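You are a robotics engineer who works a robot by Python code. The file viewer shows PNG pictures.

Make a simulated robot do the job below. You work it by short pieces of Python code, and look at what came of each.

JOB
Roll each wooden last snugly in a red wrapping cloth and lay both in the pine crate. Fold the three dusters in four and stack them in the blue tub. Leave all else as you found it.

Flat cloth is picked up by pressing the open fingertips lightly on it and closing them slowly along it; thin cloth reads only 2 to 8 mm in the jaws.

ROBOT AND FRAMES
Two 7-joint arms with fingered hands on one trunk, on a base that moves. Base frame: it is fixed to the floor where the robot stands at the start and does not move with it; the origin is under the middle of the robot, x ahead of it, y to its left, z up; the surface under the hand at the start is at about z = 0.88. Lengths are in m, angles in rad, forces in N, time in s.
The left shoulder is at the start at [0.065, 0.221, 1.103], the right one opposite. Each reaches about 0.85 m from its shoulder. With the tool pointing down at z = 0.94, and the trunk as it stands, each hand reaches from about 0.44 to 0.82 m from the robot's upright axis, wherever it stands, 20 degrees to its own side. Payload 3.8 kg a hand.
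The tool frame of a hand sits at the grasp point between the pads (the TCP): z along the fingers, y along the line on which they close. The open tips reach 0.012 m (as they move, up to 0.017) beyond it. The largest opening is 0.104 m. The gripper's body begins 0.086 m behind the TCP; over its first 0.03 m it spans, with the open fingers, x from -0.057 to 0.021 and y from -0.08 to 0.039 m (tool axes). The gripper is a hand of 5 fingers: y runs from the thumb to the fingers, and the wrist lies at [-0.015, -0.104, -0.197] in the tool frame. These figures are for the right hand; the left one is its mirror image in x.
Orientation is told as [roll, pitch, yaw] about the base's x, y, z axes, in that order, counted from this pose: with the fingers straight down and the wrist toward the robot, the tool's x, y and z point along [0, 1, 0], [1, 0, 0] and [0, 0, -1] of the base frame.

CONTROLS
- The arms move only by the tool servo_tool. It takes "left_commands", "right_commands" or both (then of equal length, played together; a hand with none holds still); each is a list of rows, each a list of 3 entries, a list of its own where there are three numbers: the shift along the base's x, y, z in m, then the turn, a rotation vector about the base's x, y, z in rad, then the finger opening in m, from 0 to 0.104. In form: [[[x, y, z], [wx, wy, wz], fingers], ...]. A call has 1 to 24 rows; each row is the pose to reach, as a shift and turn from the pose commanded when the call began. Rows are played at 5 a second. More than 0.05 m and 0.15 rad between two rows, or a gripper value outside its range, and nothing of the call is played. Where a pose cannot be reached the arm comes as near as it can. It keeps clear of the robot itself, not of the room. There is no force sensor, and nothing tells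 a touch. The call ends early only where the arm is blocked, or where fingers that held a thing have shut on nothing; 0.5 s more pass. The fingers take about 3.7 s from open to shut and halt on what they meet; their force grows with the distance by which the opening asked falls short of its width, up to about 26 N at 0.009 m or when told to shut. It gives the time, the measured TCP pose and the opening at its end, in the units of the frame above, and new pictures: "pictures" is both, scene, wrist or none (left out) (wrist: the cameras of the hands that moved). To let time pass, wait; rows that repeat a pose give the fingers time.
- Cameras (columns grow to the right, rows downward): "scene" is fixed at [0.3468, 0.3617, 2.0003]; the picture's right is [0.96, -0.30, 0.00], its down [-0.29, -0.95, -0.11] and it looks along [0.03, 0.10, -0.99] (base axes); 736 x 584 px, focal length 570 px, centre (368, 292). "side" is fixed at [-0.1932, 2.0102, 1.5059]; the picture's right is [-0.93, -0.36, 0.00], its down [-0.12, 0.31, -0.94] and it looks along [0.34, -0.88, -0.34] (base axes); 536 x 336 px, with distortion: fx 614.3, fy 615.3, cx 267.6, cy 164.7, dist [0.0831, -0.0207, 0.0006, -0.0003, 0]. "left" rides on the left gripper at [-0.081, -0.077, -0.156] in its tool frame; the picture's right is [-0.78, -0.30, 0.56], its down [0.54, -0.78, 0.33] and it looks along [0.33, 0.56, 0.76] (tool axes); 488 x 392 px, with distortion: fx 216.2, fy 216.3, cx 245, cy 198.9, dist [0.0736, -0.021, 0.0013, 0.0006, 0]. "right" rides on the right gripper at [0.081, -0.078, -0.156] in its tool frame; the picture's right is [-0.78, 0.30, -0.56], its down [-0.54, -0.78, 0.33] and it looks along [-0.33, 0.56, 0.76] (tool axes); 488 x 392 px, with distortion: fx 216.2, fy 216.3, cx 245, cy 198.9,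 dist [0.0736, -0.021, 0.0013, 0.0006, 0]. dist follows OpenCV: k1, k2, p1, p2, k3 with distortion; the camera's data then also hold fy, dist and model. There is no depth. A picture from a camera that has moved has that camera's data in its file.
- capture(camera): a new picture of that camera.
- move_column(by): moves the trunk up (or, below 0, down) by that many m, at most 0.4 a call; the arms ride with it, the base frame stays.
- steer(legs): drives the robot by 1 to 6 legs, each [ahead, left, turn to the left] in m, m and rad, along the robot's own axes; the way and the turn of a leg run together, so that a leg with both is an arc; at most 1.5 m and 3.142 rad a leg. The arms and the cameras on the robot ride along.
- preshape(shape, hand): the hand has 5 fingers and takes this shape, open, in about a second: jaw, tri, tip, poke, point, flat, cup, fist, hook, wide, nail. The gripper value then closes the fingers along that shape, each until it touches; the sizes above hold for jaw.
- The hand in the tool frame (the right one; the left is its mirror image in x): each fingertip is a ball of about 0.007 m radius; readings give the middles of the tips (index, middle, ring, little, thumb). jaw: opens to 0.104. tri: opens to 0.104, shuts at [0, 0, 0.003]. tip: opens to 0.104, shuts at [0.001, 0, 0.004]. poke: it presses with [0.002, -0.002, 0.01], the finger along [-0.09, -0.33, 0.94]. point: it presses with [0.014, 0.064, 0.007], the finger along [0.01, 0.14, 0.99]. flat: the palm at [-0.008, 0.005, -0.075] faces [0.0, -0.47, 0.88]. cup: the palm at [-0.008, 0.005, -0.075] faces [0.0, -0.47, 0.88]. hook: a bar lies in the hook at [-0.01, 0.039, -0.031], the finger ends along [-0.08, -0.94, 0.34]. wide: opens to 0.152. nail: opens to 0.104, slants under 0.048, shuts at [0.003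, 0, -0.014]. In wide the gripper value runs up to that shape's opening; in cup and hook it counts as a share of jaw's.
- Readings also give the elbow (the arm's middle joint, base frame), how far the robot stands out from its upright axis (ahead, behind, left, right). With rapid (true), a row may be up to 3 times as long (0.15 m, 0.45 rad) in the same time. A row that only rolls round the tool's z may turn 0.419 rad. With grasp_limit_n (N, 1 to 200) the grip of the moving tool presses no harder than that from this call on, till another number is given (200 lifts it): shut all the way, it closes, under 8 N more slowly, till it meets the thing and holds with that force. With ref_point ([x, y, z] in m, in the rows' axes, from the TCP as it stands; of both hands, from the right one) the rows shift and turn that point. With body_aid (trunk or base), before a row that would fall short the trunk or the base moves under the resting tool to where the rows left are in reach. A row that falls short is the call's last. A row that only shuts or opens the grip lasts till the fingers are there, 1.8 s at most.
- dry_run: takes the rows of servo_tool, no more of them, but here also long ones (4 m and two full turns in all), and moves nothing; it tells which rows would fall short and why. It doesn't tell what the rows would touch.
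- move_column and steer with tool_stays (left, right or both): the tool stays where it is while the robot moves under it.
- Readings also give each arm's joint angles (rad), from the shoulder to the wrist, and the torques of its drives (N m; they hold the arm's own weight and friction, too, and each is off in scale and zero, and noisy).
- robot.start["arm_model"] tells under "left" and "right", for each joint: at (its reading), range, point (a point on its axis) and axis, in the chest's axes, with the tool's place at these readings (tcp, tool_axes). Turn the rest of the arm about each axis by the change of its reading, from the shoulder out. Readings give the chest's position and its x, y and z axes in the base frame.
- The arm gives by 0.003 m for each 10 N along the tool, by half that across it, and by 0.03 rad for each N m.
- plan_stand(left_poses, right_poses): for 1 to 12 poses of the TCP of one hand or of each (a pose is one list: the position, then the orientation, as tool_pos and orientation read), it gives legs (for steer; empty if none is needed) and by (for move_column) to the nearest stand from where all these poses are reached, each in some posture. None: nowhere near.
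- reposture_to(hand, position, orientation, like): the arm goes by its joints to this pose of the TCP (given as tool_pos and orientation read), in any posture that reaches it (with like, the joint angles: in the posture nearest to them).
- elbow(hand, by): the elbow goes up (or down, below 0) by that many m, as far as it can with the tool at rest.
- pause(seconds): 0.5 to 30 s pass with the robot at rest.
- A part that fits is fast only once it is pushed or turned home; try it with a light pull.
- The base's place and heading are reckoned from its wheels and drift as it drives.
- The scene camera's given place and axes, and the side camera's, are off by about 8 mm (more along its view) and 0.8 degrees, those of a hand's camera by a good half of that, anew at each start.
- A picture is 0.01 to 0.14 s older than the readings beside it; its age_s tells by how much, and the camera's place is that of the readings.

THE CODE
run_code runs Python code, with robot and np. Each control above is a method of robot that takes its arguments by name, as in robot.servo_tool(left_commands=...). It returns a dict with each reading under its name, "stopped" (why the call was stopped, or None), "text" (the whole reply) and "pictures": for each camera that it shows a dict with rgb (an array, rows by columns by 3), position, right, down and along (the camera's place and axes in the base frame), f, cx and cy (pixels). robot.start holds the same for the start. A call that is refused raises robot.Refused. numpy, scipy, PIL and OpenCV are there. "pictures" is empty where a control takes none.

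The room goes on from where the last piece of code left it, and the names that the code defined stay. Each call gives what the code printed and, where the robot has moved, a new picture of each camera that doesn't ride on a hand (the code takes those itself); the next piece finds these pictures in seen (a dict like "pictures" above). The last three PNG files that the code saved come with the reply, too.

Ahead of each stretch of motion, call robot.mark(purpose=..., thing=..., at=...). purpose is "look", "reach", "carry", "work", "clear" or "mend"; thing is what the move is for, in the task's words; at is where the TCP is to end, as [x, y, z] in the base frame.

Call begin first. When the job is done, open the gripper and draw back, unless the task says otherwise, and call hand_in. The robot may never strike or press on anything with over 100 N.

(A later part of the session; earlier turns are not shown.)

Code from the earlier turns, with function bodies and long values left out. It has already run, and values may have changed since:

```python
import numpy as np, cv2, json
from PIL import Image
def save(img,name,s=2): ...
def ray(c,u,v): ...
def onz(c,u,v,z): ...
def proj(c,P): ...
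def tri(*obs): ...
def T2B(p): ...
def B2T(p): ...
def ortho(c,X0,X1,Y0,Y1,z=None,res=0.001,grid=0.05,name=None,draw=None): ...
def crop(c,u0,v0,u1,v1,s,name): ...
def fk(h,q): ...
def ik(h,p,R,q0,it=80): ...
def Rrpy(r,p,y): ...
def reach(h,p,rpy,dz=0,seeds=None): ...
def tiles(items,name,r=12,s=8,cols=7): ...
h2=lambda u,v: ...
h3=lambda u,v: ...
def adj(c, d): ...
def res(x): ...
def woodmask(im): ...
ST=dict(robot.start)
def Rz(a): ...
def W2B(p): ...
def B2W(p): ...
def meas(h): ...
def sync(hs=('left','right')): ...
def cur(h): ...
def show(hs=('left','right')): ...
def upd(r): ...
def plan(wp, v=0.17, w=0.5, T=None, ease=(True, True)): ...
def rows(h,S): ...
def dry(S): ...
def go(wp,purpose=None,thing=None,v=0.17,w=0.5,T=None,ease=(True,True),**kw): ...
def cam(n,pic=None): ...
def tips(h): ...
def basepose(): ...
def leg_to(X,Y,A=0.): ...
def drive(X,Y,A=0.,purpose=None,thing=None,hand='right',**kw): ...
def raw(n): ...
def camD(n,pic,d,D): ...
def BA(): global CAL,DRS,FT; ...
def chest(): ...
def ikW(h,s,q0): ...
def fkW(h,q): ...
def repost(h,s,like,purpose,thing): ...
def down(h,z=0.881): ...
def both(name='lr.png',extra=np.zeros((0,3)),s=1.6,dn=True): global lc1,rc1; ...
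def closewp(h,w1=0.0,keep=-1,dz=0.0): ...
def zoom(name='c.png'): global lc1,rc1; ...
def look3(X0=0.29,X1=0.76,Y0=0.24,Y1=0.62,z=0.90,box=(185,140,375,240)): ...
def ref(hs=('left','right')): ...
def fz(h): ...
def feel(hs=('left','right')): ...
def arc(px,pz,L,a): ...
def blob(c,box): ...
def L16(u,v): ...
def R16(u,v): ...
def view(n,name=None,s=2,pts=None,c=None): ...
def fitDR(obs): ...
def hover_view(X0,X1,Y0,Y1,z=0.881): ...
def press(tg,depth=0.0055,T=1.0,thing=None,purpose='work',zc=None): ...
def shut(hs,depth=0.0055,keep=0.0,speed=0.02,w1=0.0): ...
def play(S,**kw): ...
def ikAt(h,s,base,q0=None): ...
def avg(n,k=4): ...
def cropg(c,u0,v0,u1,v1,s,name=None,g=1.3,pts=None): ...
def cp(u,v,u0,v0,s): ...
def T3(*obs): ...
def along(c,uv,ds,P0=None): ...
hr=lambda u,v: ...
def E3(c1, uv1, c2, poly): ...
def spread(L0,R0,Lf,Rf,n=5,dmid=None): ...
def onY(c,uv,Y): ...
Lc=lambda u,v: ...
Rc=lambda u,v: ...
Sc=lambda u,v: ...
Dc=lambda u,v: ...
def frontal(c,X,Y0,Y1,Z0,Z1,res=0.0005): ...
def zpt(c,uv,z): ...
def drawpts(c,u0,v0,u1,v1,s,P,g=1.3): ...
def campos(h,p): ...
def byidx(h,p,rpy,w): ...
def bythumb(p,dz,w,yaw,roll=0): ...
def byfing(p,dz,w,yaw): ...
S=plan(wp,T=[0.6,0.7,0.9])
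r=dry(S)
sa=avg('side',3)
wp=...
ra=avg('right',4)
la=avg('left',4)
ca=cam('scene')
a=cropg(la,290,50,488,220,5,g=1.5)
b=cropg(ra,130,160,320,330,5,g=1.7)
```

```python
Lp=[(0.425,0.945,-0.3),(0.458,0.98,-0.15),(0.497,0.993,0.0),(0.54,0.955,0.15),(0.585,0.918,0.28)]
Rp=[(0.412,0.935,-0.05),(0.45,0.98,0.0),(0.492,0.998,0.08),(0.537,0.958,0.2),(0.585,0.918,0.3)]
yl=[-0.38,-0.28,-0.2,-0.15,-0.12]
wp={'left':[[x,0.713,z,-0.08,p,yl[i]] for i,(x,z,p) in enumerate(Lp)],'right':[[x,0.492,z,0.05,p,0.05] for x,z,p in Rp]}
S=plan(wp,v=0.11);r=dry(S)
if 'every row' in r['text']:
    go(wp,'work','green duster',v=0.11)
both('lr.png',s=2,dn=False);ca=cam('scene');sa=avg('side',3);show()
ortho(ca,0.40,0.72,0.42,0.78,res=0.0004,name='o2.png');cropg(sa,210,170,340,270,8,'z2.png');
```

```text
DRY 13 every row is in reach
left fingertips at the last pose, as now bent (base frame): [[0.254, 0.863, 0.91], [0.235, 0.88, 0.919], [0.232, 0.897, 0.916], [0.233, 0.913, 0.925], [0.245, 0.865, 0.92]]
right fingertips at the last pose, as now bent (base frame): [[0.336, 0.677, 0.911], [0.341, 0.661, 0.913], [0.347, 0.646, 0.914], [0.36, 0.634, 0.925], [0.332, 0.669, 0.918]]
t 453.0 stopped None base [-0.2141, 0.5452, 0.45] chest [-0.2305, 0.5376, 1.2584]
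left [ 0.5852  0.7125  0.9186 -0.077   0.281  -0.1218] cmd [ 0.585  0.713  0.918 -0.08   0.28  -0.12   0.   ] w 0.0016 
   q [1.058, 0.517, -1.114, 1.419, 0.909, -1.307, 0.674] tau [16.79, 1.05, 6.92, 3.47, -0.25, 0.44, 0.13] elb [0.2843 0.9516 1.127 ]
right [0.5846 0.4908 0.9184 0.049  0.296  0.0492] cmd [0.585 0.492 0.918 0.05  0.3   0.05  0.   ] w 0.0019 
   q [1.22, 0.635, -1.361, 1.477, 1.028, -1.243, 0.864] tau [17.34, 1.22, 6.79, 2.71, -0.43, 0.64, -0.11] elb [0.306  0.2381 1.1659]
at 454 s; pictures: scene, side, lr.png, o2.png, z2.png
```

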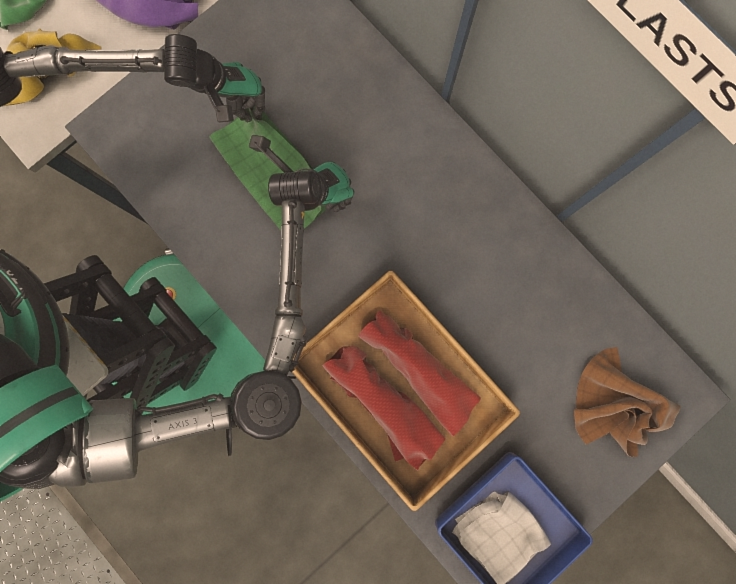

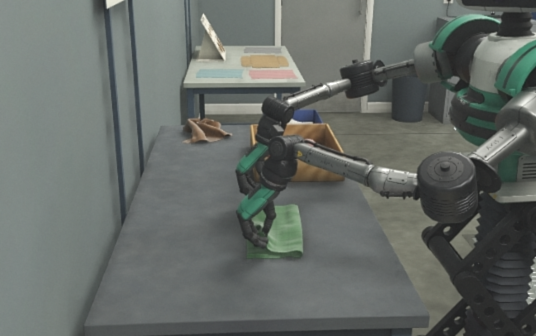

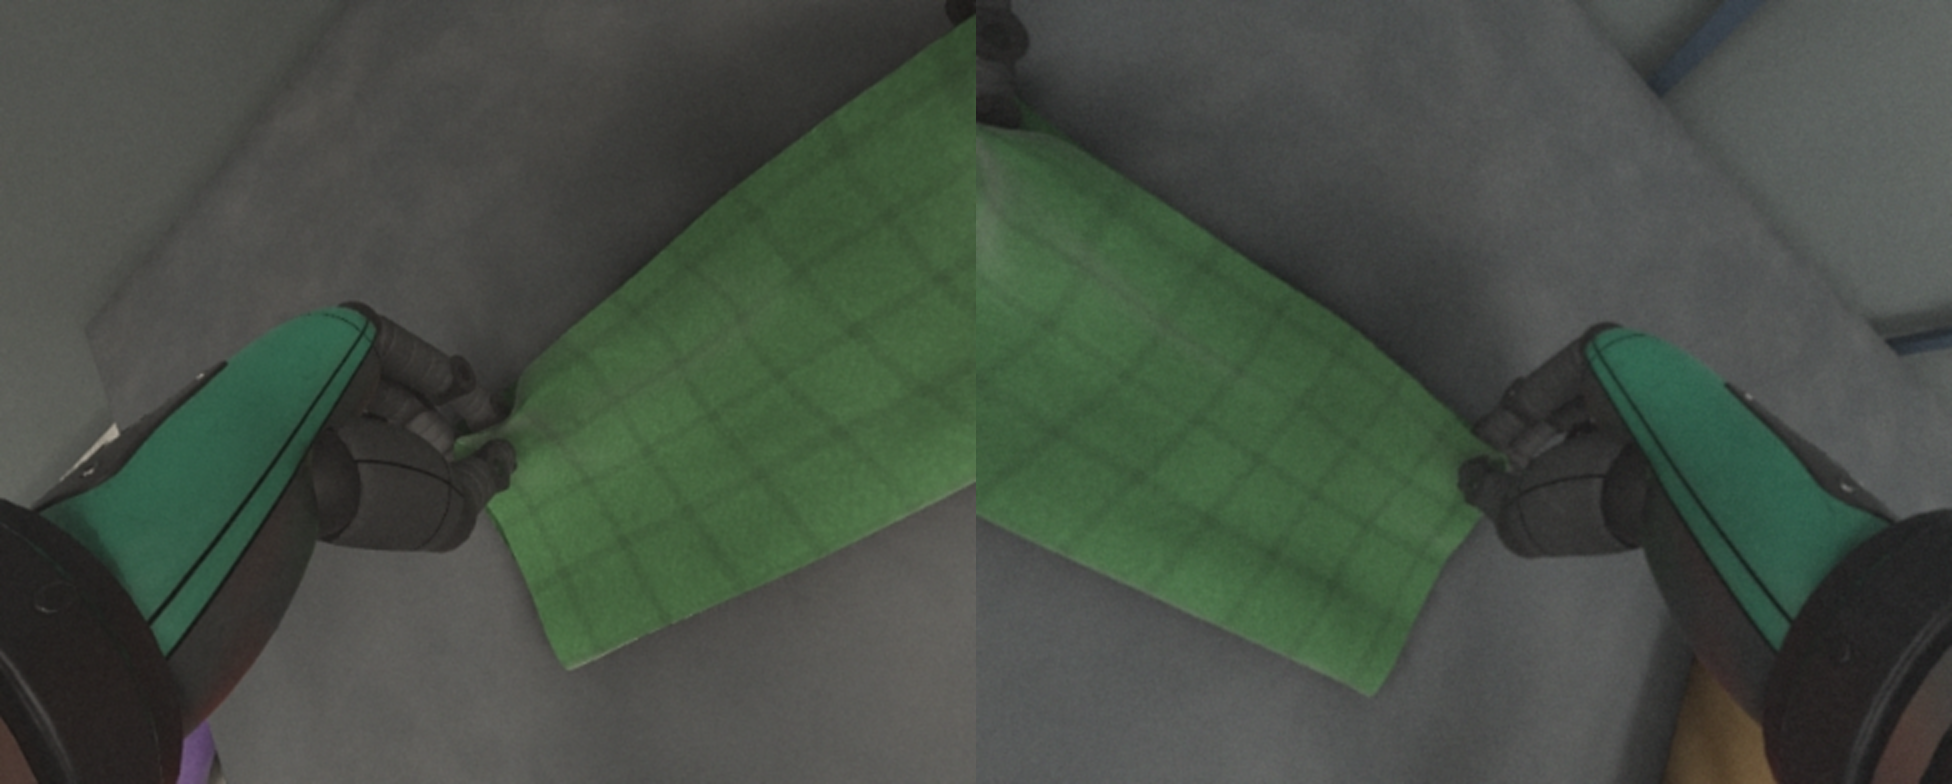

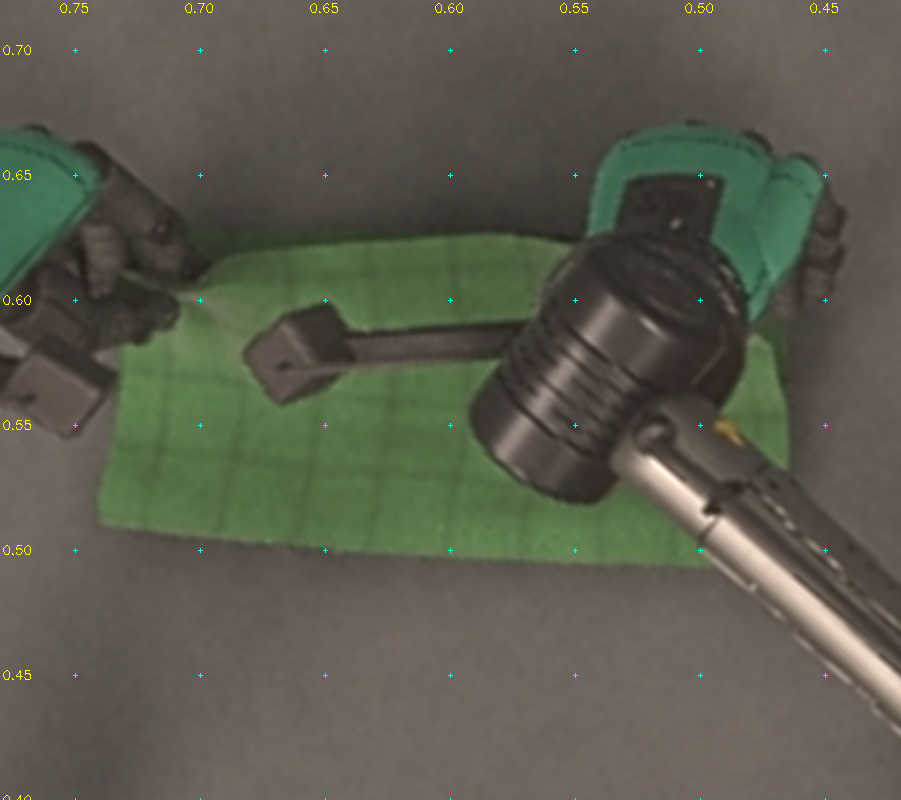

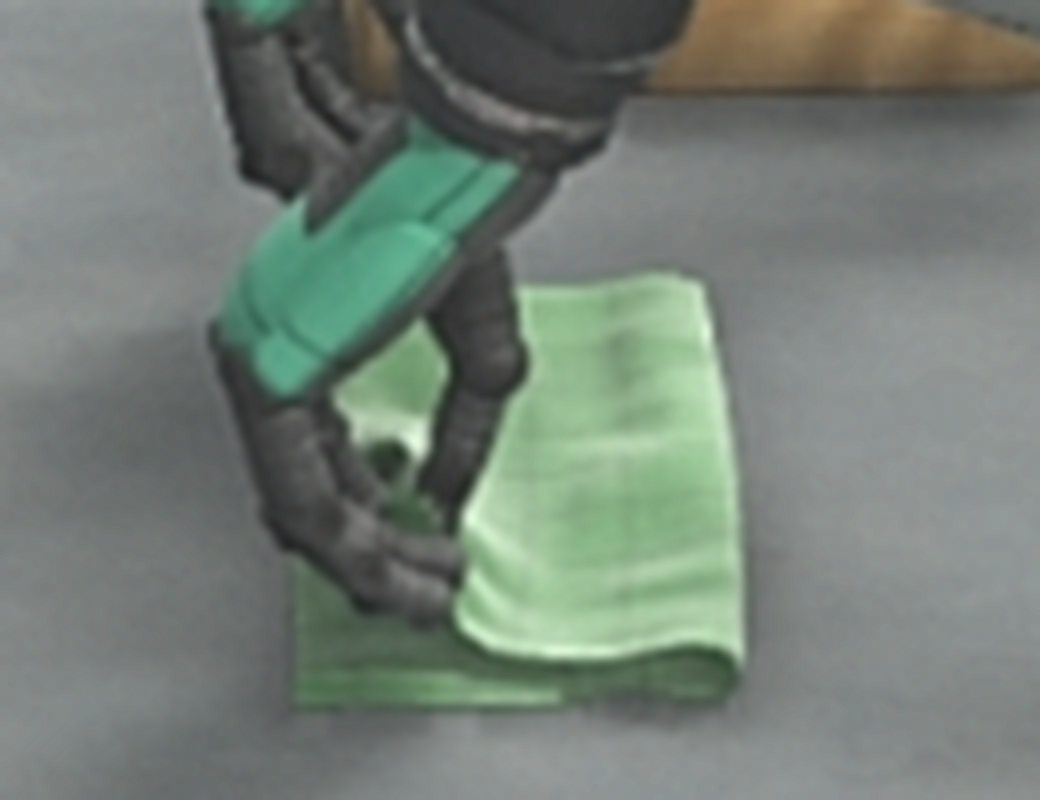

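```python
go({'left':[[0.599,0.713,0.901,-0.06,0.3,-0.1]],'right':[[0.603,0.492,0.898,0.05,0.3,0.05]]},'work','green duster',T=[0.6])
go({'left':[[0.604,0.713,0.901,-0.06,0.24,-0.1,0.013],[0.614,0.712,0.902,-0.05,0.1,-0.1,0.034],[0.618,0.714,0.93,-0.05,0.03,-0.1,0.04],[0.60,0.76,0.99,-0.05,-0.1,-0.2,0.045]],
    'right':[[0.608,0.492,0.898,0.05,0.24,0.05,0.013],[0.618,0.493,0.899,0.03,0.1,0.05,0.034],[0.622,0.493,0.93,0.0,0.03,0.08,0.04],[0.60,0.47,0.99,0,0,0.4,0.052]]},'clear','green duster',T=[0.5,0.8,0.5,0.7])
both('lr.png',s=2,dn=False);ca=avg('scene',3);sa=avg('side',3)
ortho(ca,0.40,0.72,0.42,0.78,res=0.0004,name='o2.png');cropg(sa,210,170,340,270,8,'z2.png');
```

```text
at 459 s; pictures: scene, side, lr.png, o2.png, z2.png
```

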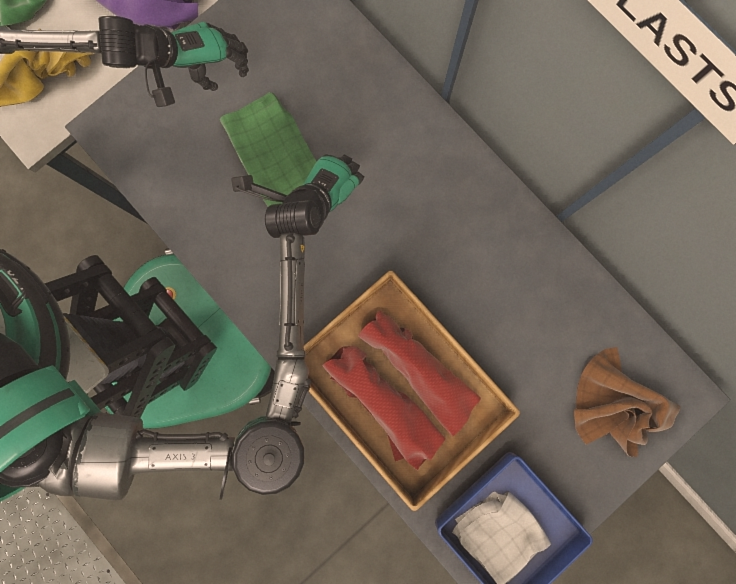

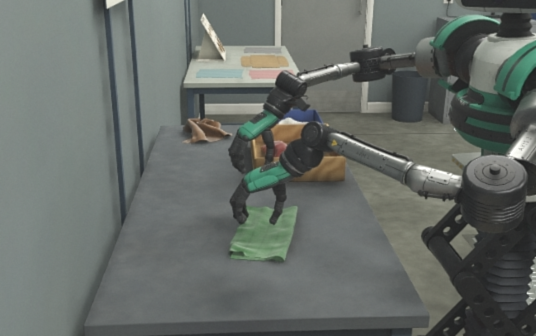

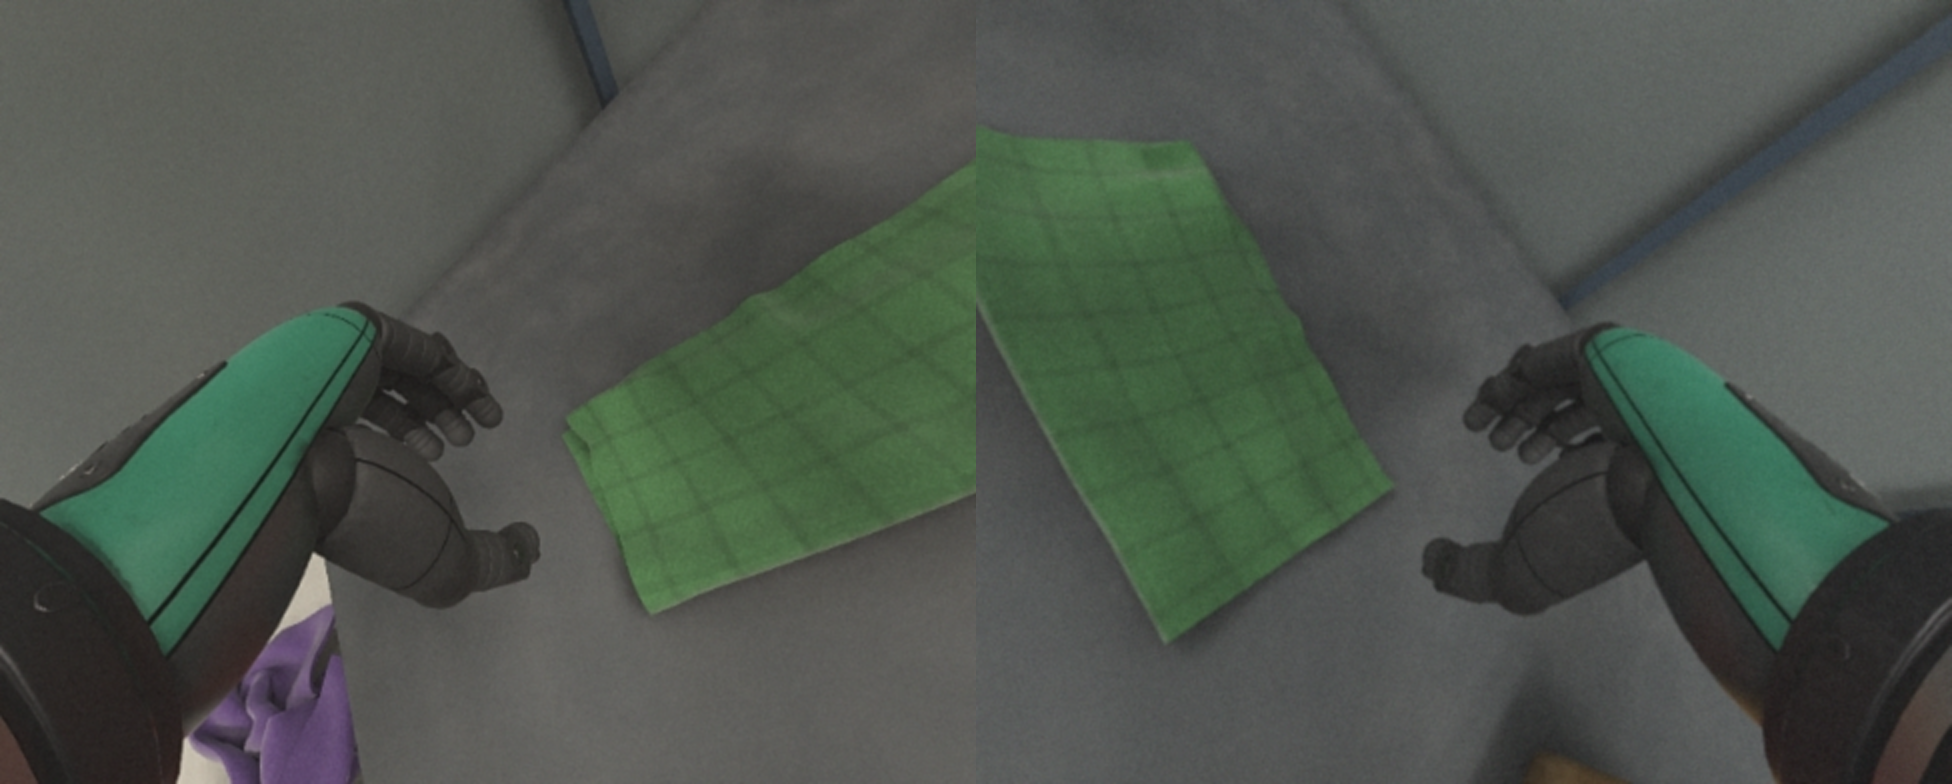

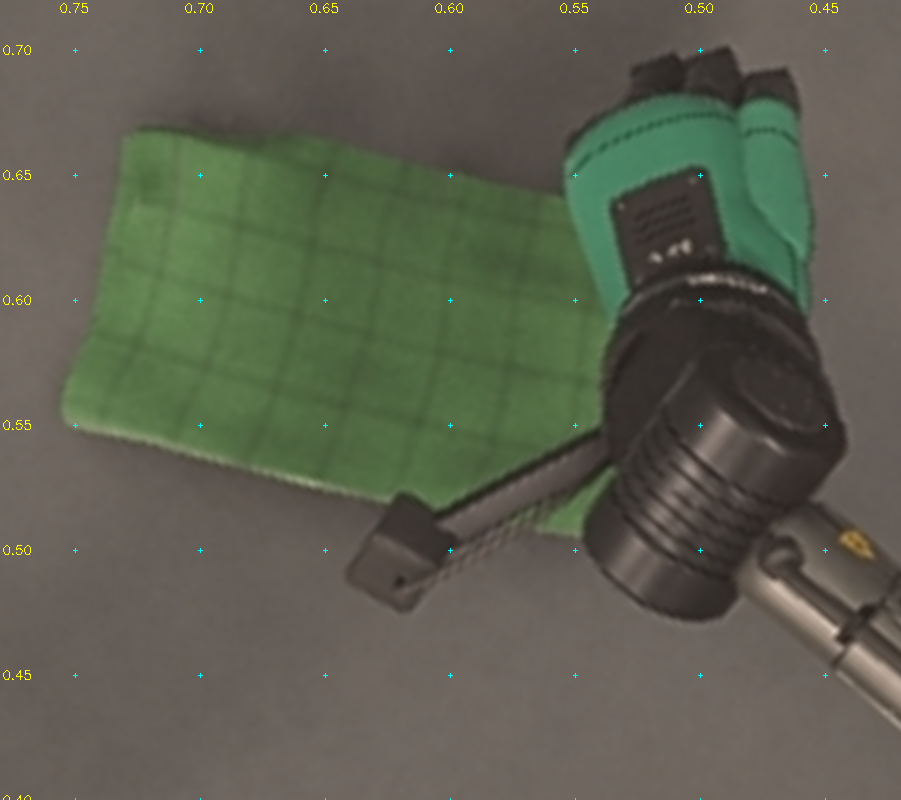

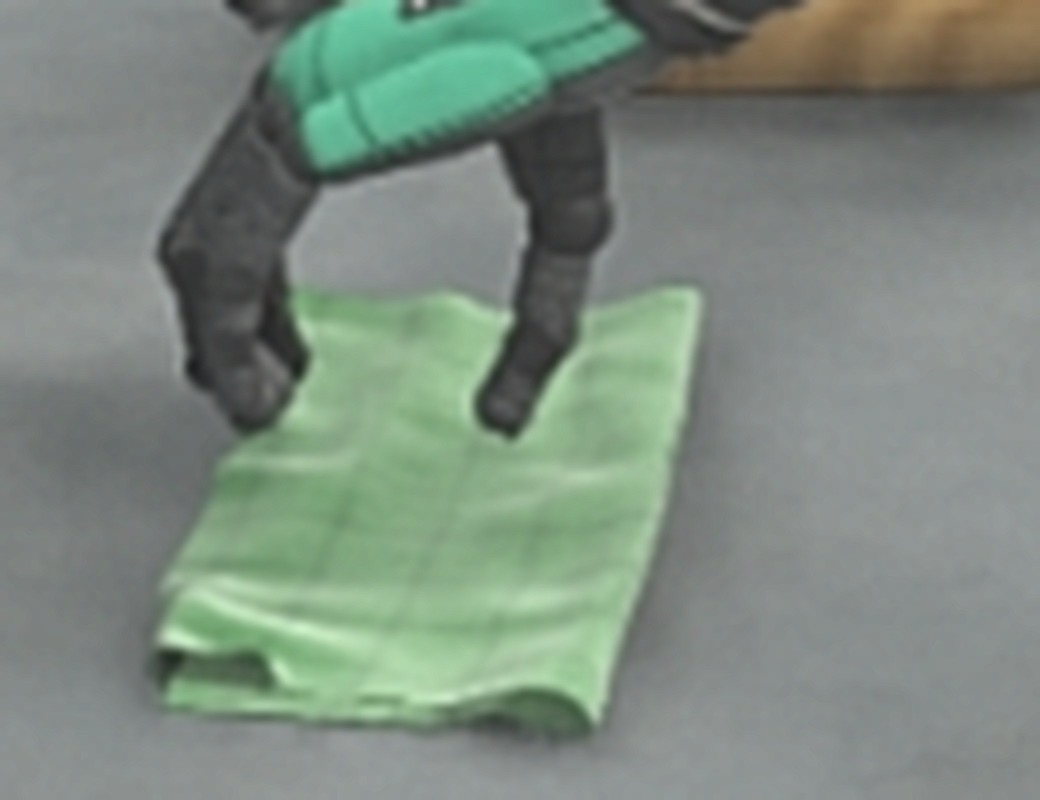

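```python
ra=avg('right',4);la=avg('left',4)
Image.fromarray(np.hstack([ortho(c,0.45,0.71,0.42,0.79,z=0.887,res=0.0004) for c in (la,ra)])).save('o.png')
cr={'fr':zpt(ra,hr(1393,487),0.885),'nr':zpt(ra,hr(1169,643),0.888),'fl':zpt(la,h2(563,433),0.882),'nl':zpt(la,h2(652,613),0.888),'fl2':zpt(ra,hr(1191,142),0.892)}
for k,v in cr.items():print(k,v.round(4))
C=np.mean([cr[k] for k in('fr','nr','fl','nl')],0);d=(cr['fl']+cr['nl']-cr['fr']-cr['nr'])/2;print(C,np.linalg.norm(d),np.arctan2(d[1],d[0]))
```

```text
fr [0.624  0.4712 0.885 ]
nr [0.495  0.4897 0.888 ]
fl [0.6614 0.7346 0.882 ]
nl [0.545  0.7536 0.888 ]
fl2 [0.6618 0.7223 0.892 ]
[0.5813 0.6123 0.8858] 0.26724162832732373 1.406534727925937
at 459 s; pictures: o.png
```

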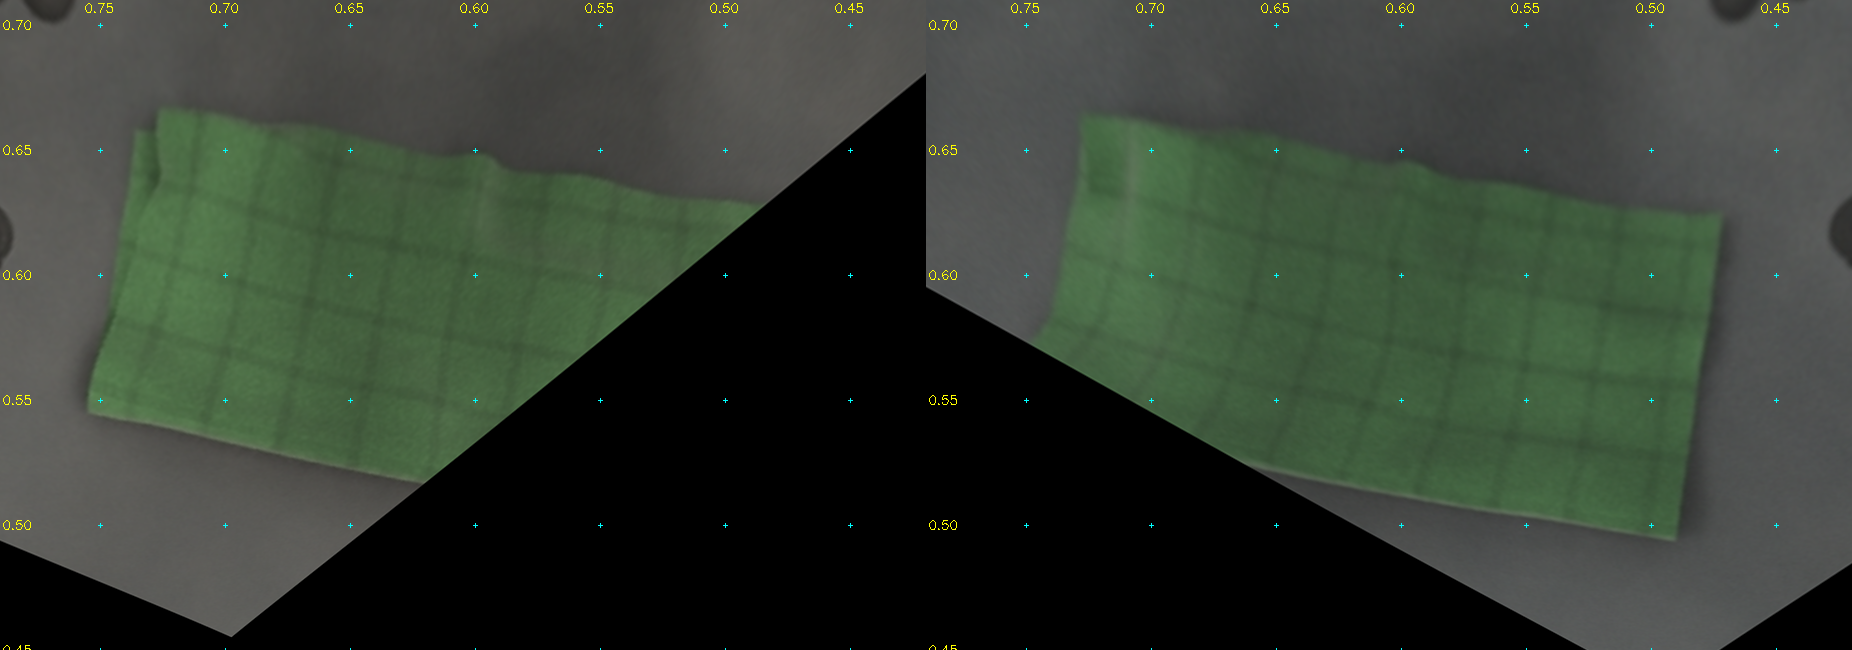

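```python
wp={'right':[[0.582,0.565,0.965,0,0,1.0,0.06],[0.576,0.614,0.912,0,-0.02,1.41,0.064]],'left':[[0.52,0.83,1.05,-0.05,-0.1,-0.2,0.045],[0.46,0.85,1.10,-0.05,-0.1,-0.2,0.045]]}
S=plan(wp,v=0.15,w=0.6);r=dry(S)
if 'every row' in r['text']:
    go(wp,'reach','green duster',v=0.15,w=0.6)
ra=avg('right',4);ca=cam('scene');sa=cam('side')
both('lr.png',s=2,dn=True);print(tips('right'))
ortho(ra,0.45,0.71,0.42,0.79,z=0.885,res=0.0004,name='o.png',draw=tips('right')[[0,1,2,4]]);
```

```text
DRY 9 every row is in reach
left fingertips at the last pose, as now bent (base frame): [[0.099, 0.944, 1.1], [0.096, 0.961, 1.099], [0.092, 0.977, 1.102], [0.09, 0.993, 1.113], [0.04, 0.937, 1.094]]
right fingertips at the last pose, as now bent (base frame): [[0.257, 0.806, 0.909], [0.274, 0.81, 0.909], [0.29, 0.814, 0.912], [0.304, 0.82, 0.925], [0.28, 0.743, 0.908]]
[[0.5754 0.6522 0.9095]
 [0.5923 0.6494 0.9086]
 [0.6089 0.6458 0.9122]
 [0.6244 0.6477 0.9255]
 [0.5688 0.5742 0.9083]]
at 461 s; pictures: scene, side, lr.png, o.png
```

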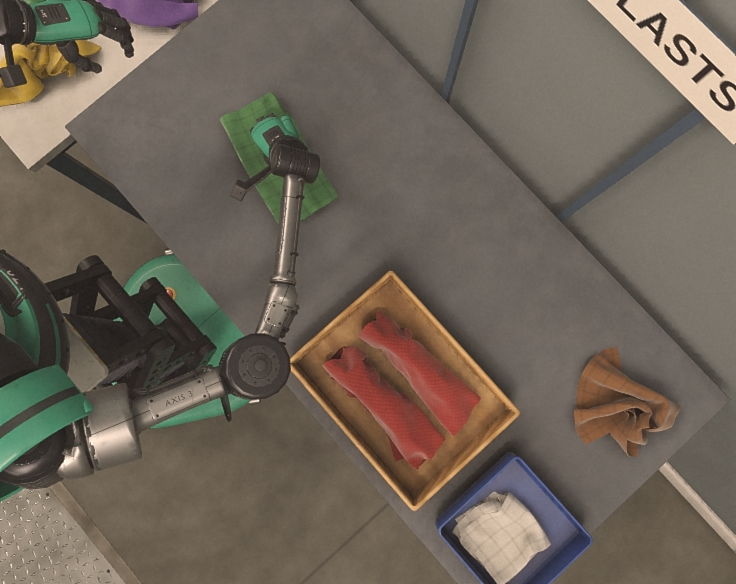

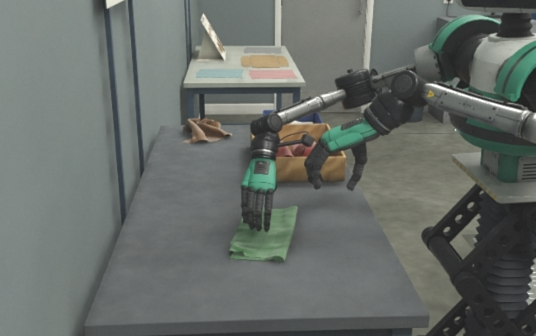

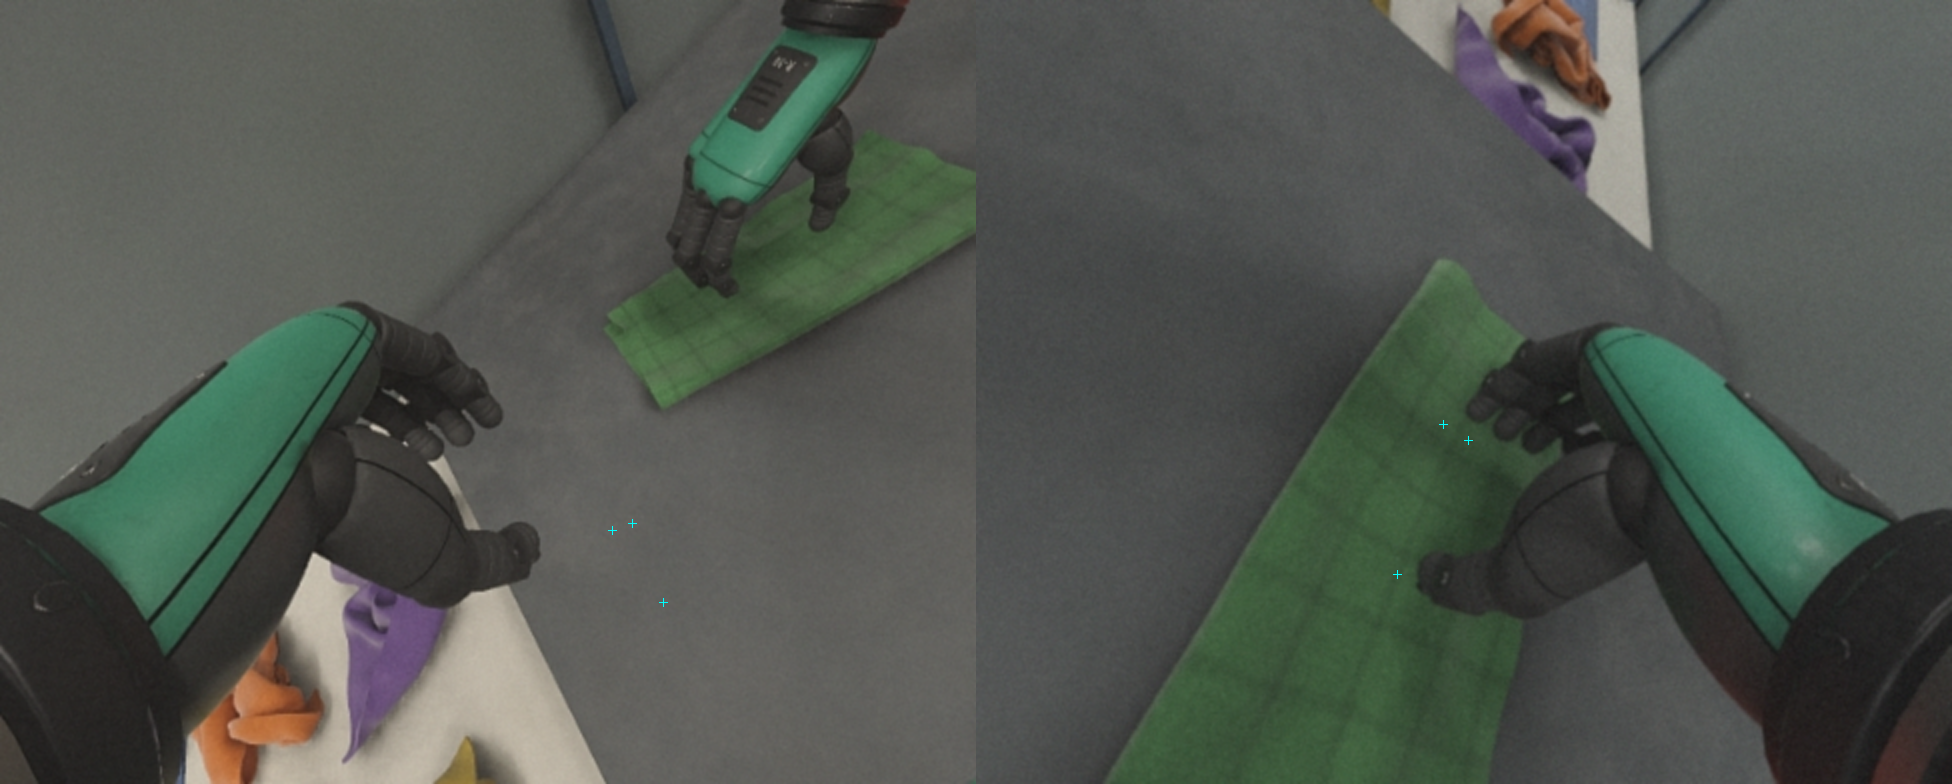

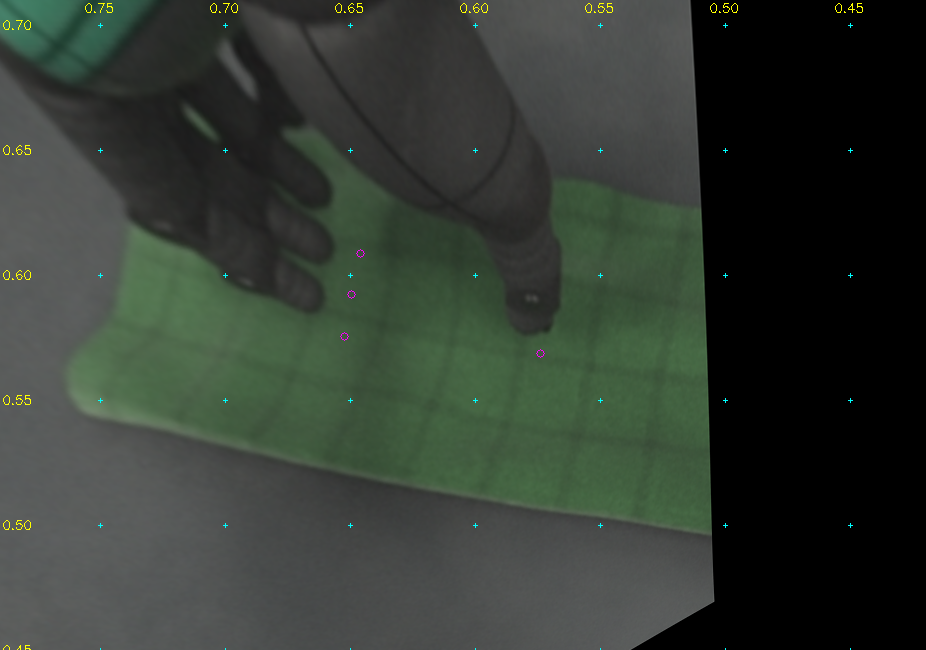

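```python
press({'right':[0.576,0.6135]},depth=0.005,T=0.8,thing='green duster',purpose='reach')
shut(['right'],keep=-1,w1=0.018)
both('lr.png',s=2,dn=False);ca=cam('scene');sa=avg('side',3)
ortho(ca,0.44,0.72,0.42,0.78,res=0.0004,name='o2.png');cropg(sa,210,170,340,270,8,'z2.png');print(tips('right'))
```

```text
right z 0.8915 err mm [-0.3 -0.5  5.5 -4.   4.   2.2] w 0.0637 Fz 8.6 tipz [0.8888 0.888  0.8872] y [ 0.0393  0.0392 -0.0408]
right z 0.8900 err mm [-0.1 -0.3  4.  -2.  -4.   2.2] w 0.0154 Fz 6.8 tipz [0.8877 0.8883 0.8885] y [ 0.0116  0.0145 -0.0077]
[[0.5682 0.603  0.8877]
 [0.5855 0.6032 0.8883]
 [0.6009 0.5971 0.8891]
 [0.6159 0.5962 0.9028]
 [0.5703 0.5831 0.8885]]
at 465 s; pictures: scene, side, lr.png, o2.png, z2.png
```

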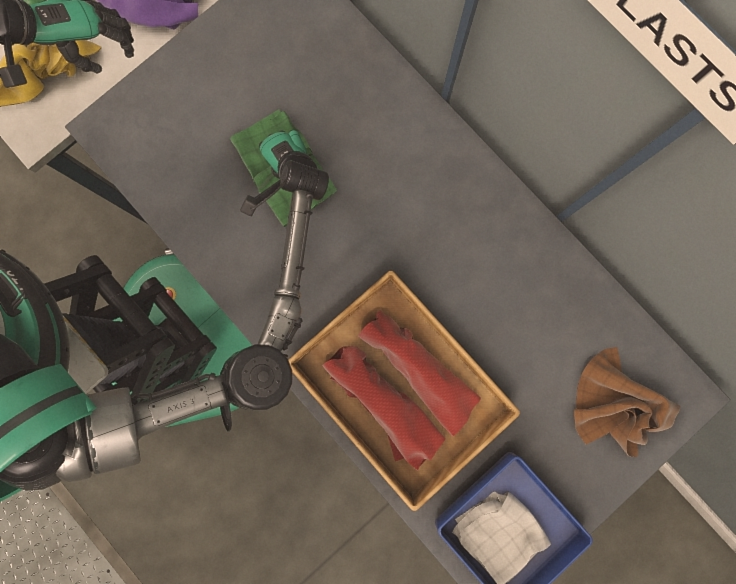

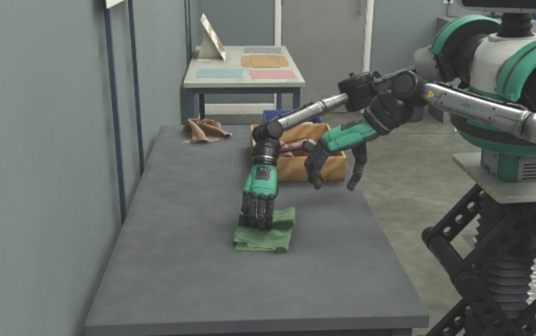

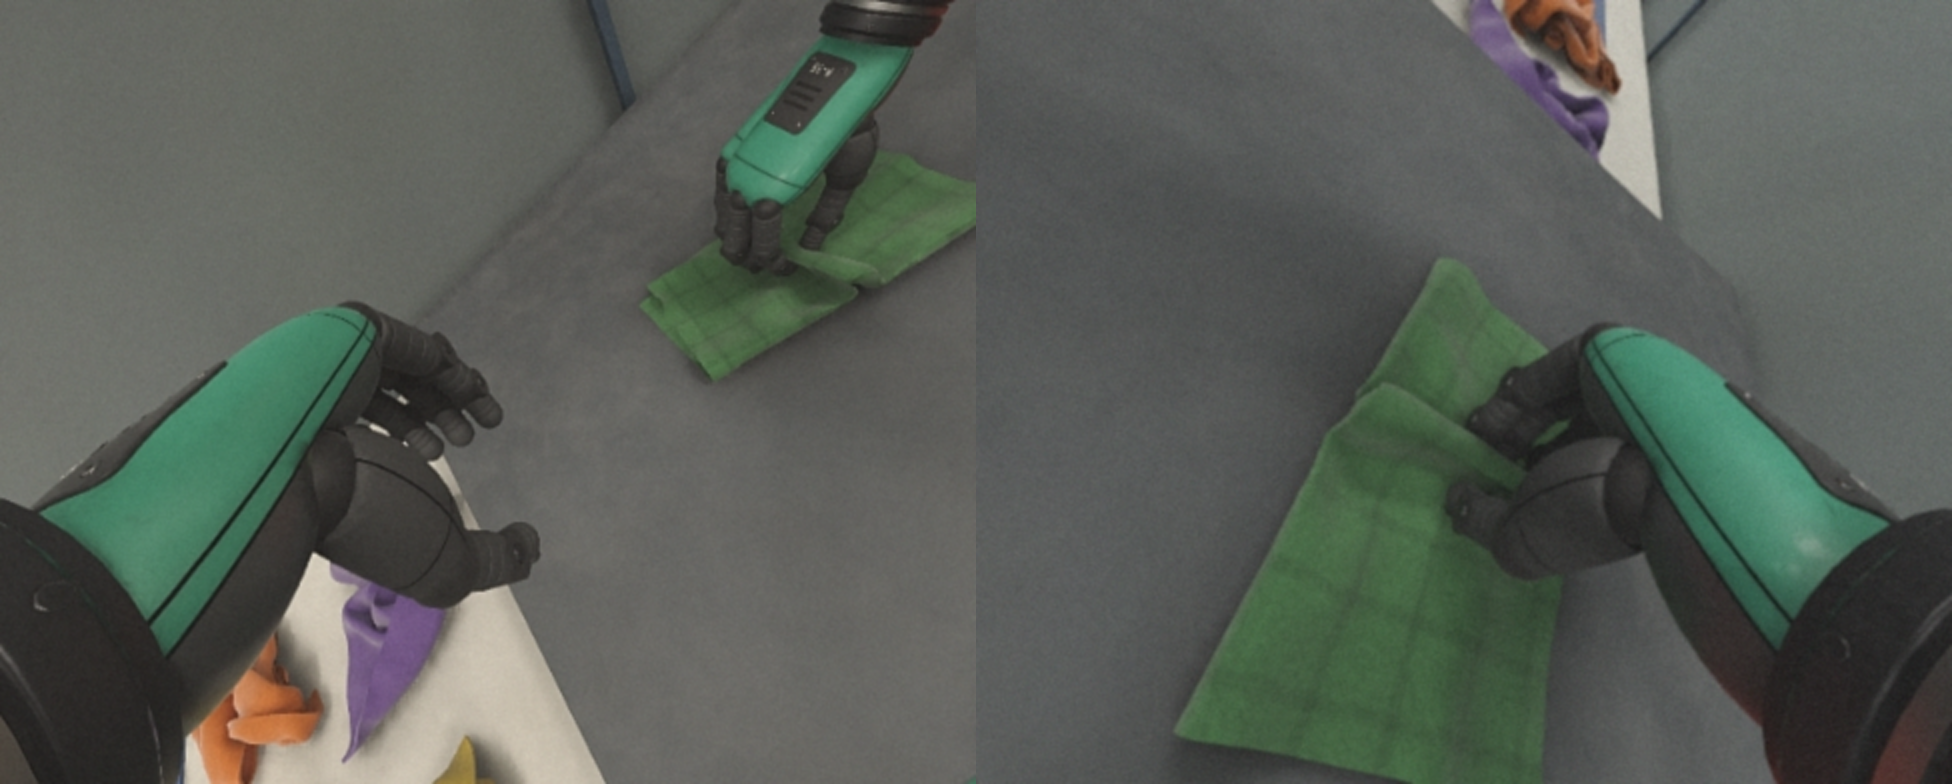

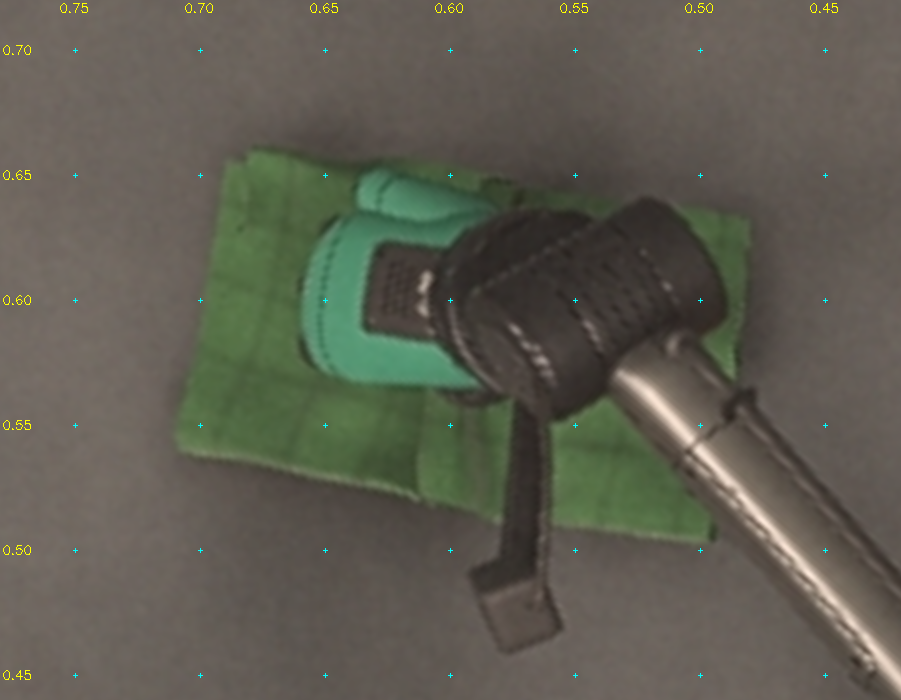

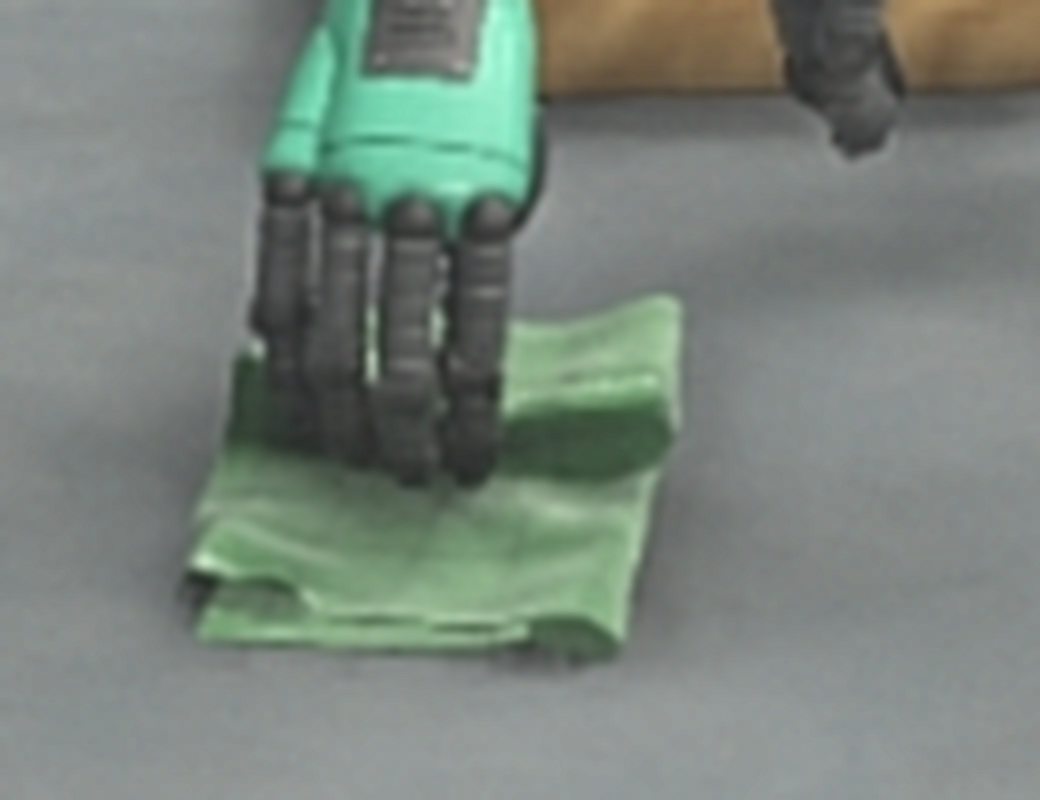

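```python
c=cur('right')
go({'right':[[c[0],c[1],0.889,0,-0.02,1.41,0.0]]},'reach','green duster',T=[1.0])
print(ST['right_width'])
wp={'right':[[c[0],c[1],0.93,0,0,1.41],[0.565,0.585,1.02,0,0.05,1.3],[0.47,0.48,1.07,0,0.2,0.65],[0.352,0.395,1.075,0,0.35,0.03]]}
S=plan(wp,v=[0.08,0.12,0.16,0.16],w=0.6);r=dry(S)
if 'every row' in r['text']:
    go(wp,'carry','green duster',v=[0.08,0.12,0.16,0.16],w=0.6)
both('lr.png',s=2,dn=False);ca=cam('scene');sa=avg('side',3);show(['right'])
cropg(sa,290,80,420,200,7,'z2.png');
```

```text
0.0065
DRY 18 every row is in reach
right fingertips at the last pose, as now bent (base frame): [[0.161, 0.495, 1.068], [0.168, 0.477, 1.069], [0.174, 0.461, 1.073], [0.186, 0.451, 1.084], [0.154, 0.485, 1.076]]
t 471.6 stopped None base [-0.214, 0.5453, 0.45] chest [-0.2298, 0.5379, 1.2567]
right [ 0.3515  0.3933  1.0756 -0.006   0.351   0.0302] cmd [0.352 0.395 1.075 0.    0.35  0.03  0.   ] w 0.0041 
   q [1.487, 1.41, -1.274, 2.487, 1.431, -1.552, 1.063] tau [9.55, 0.66, 5.43, -0.32, -0.34, 0.29, -0.2] elb [0.1497 0.1002 1.254 ]
at 472 s; pictures: scene, side, lr.png, z2.png
```

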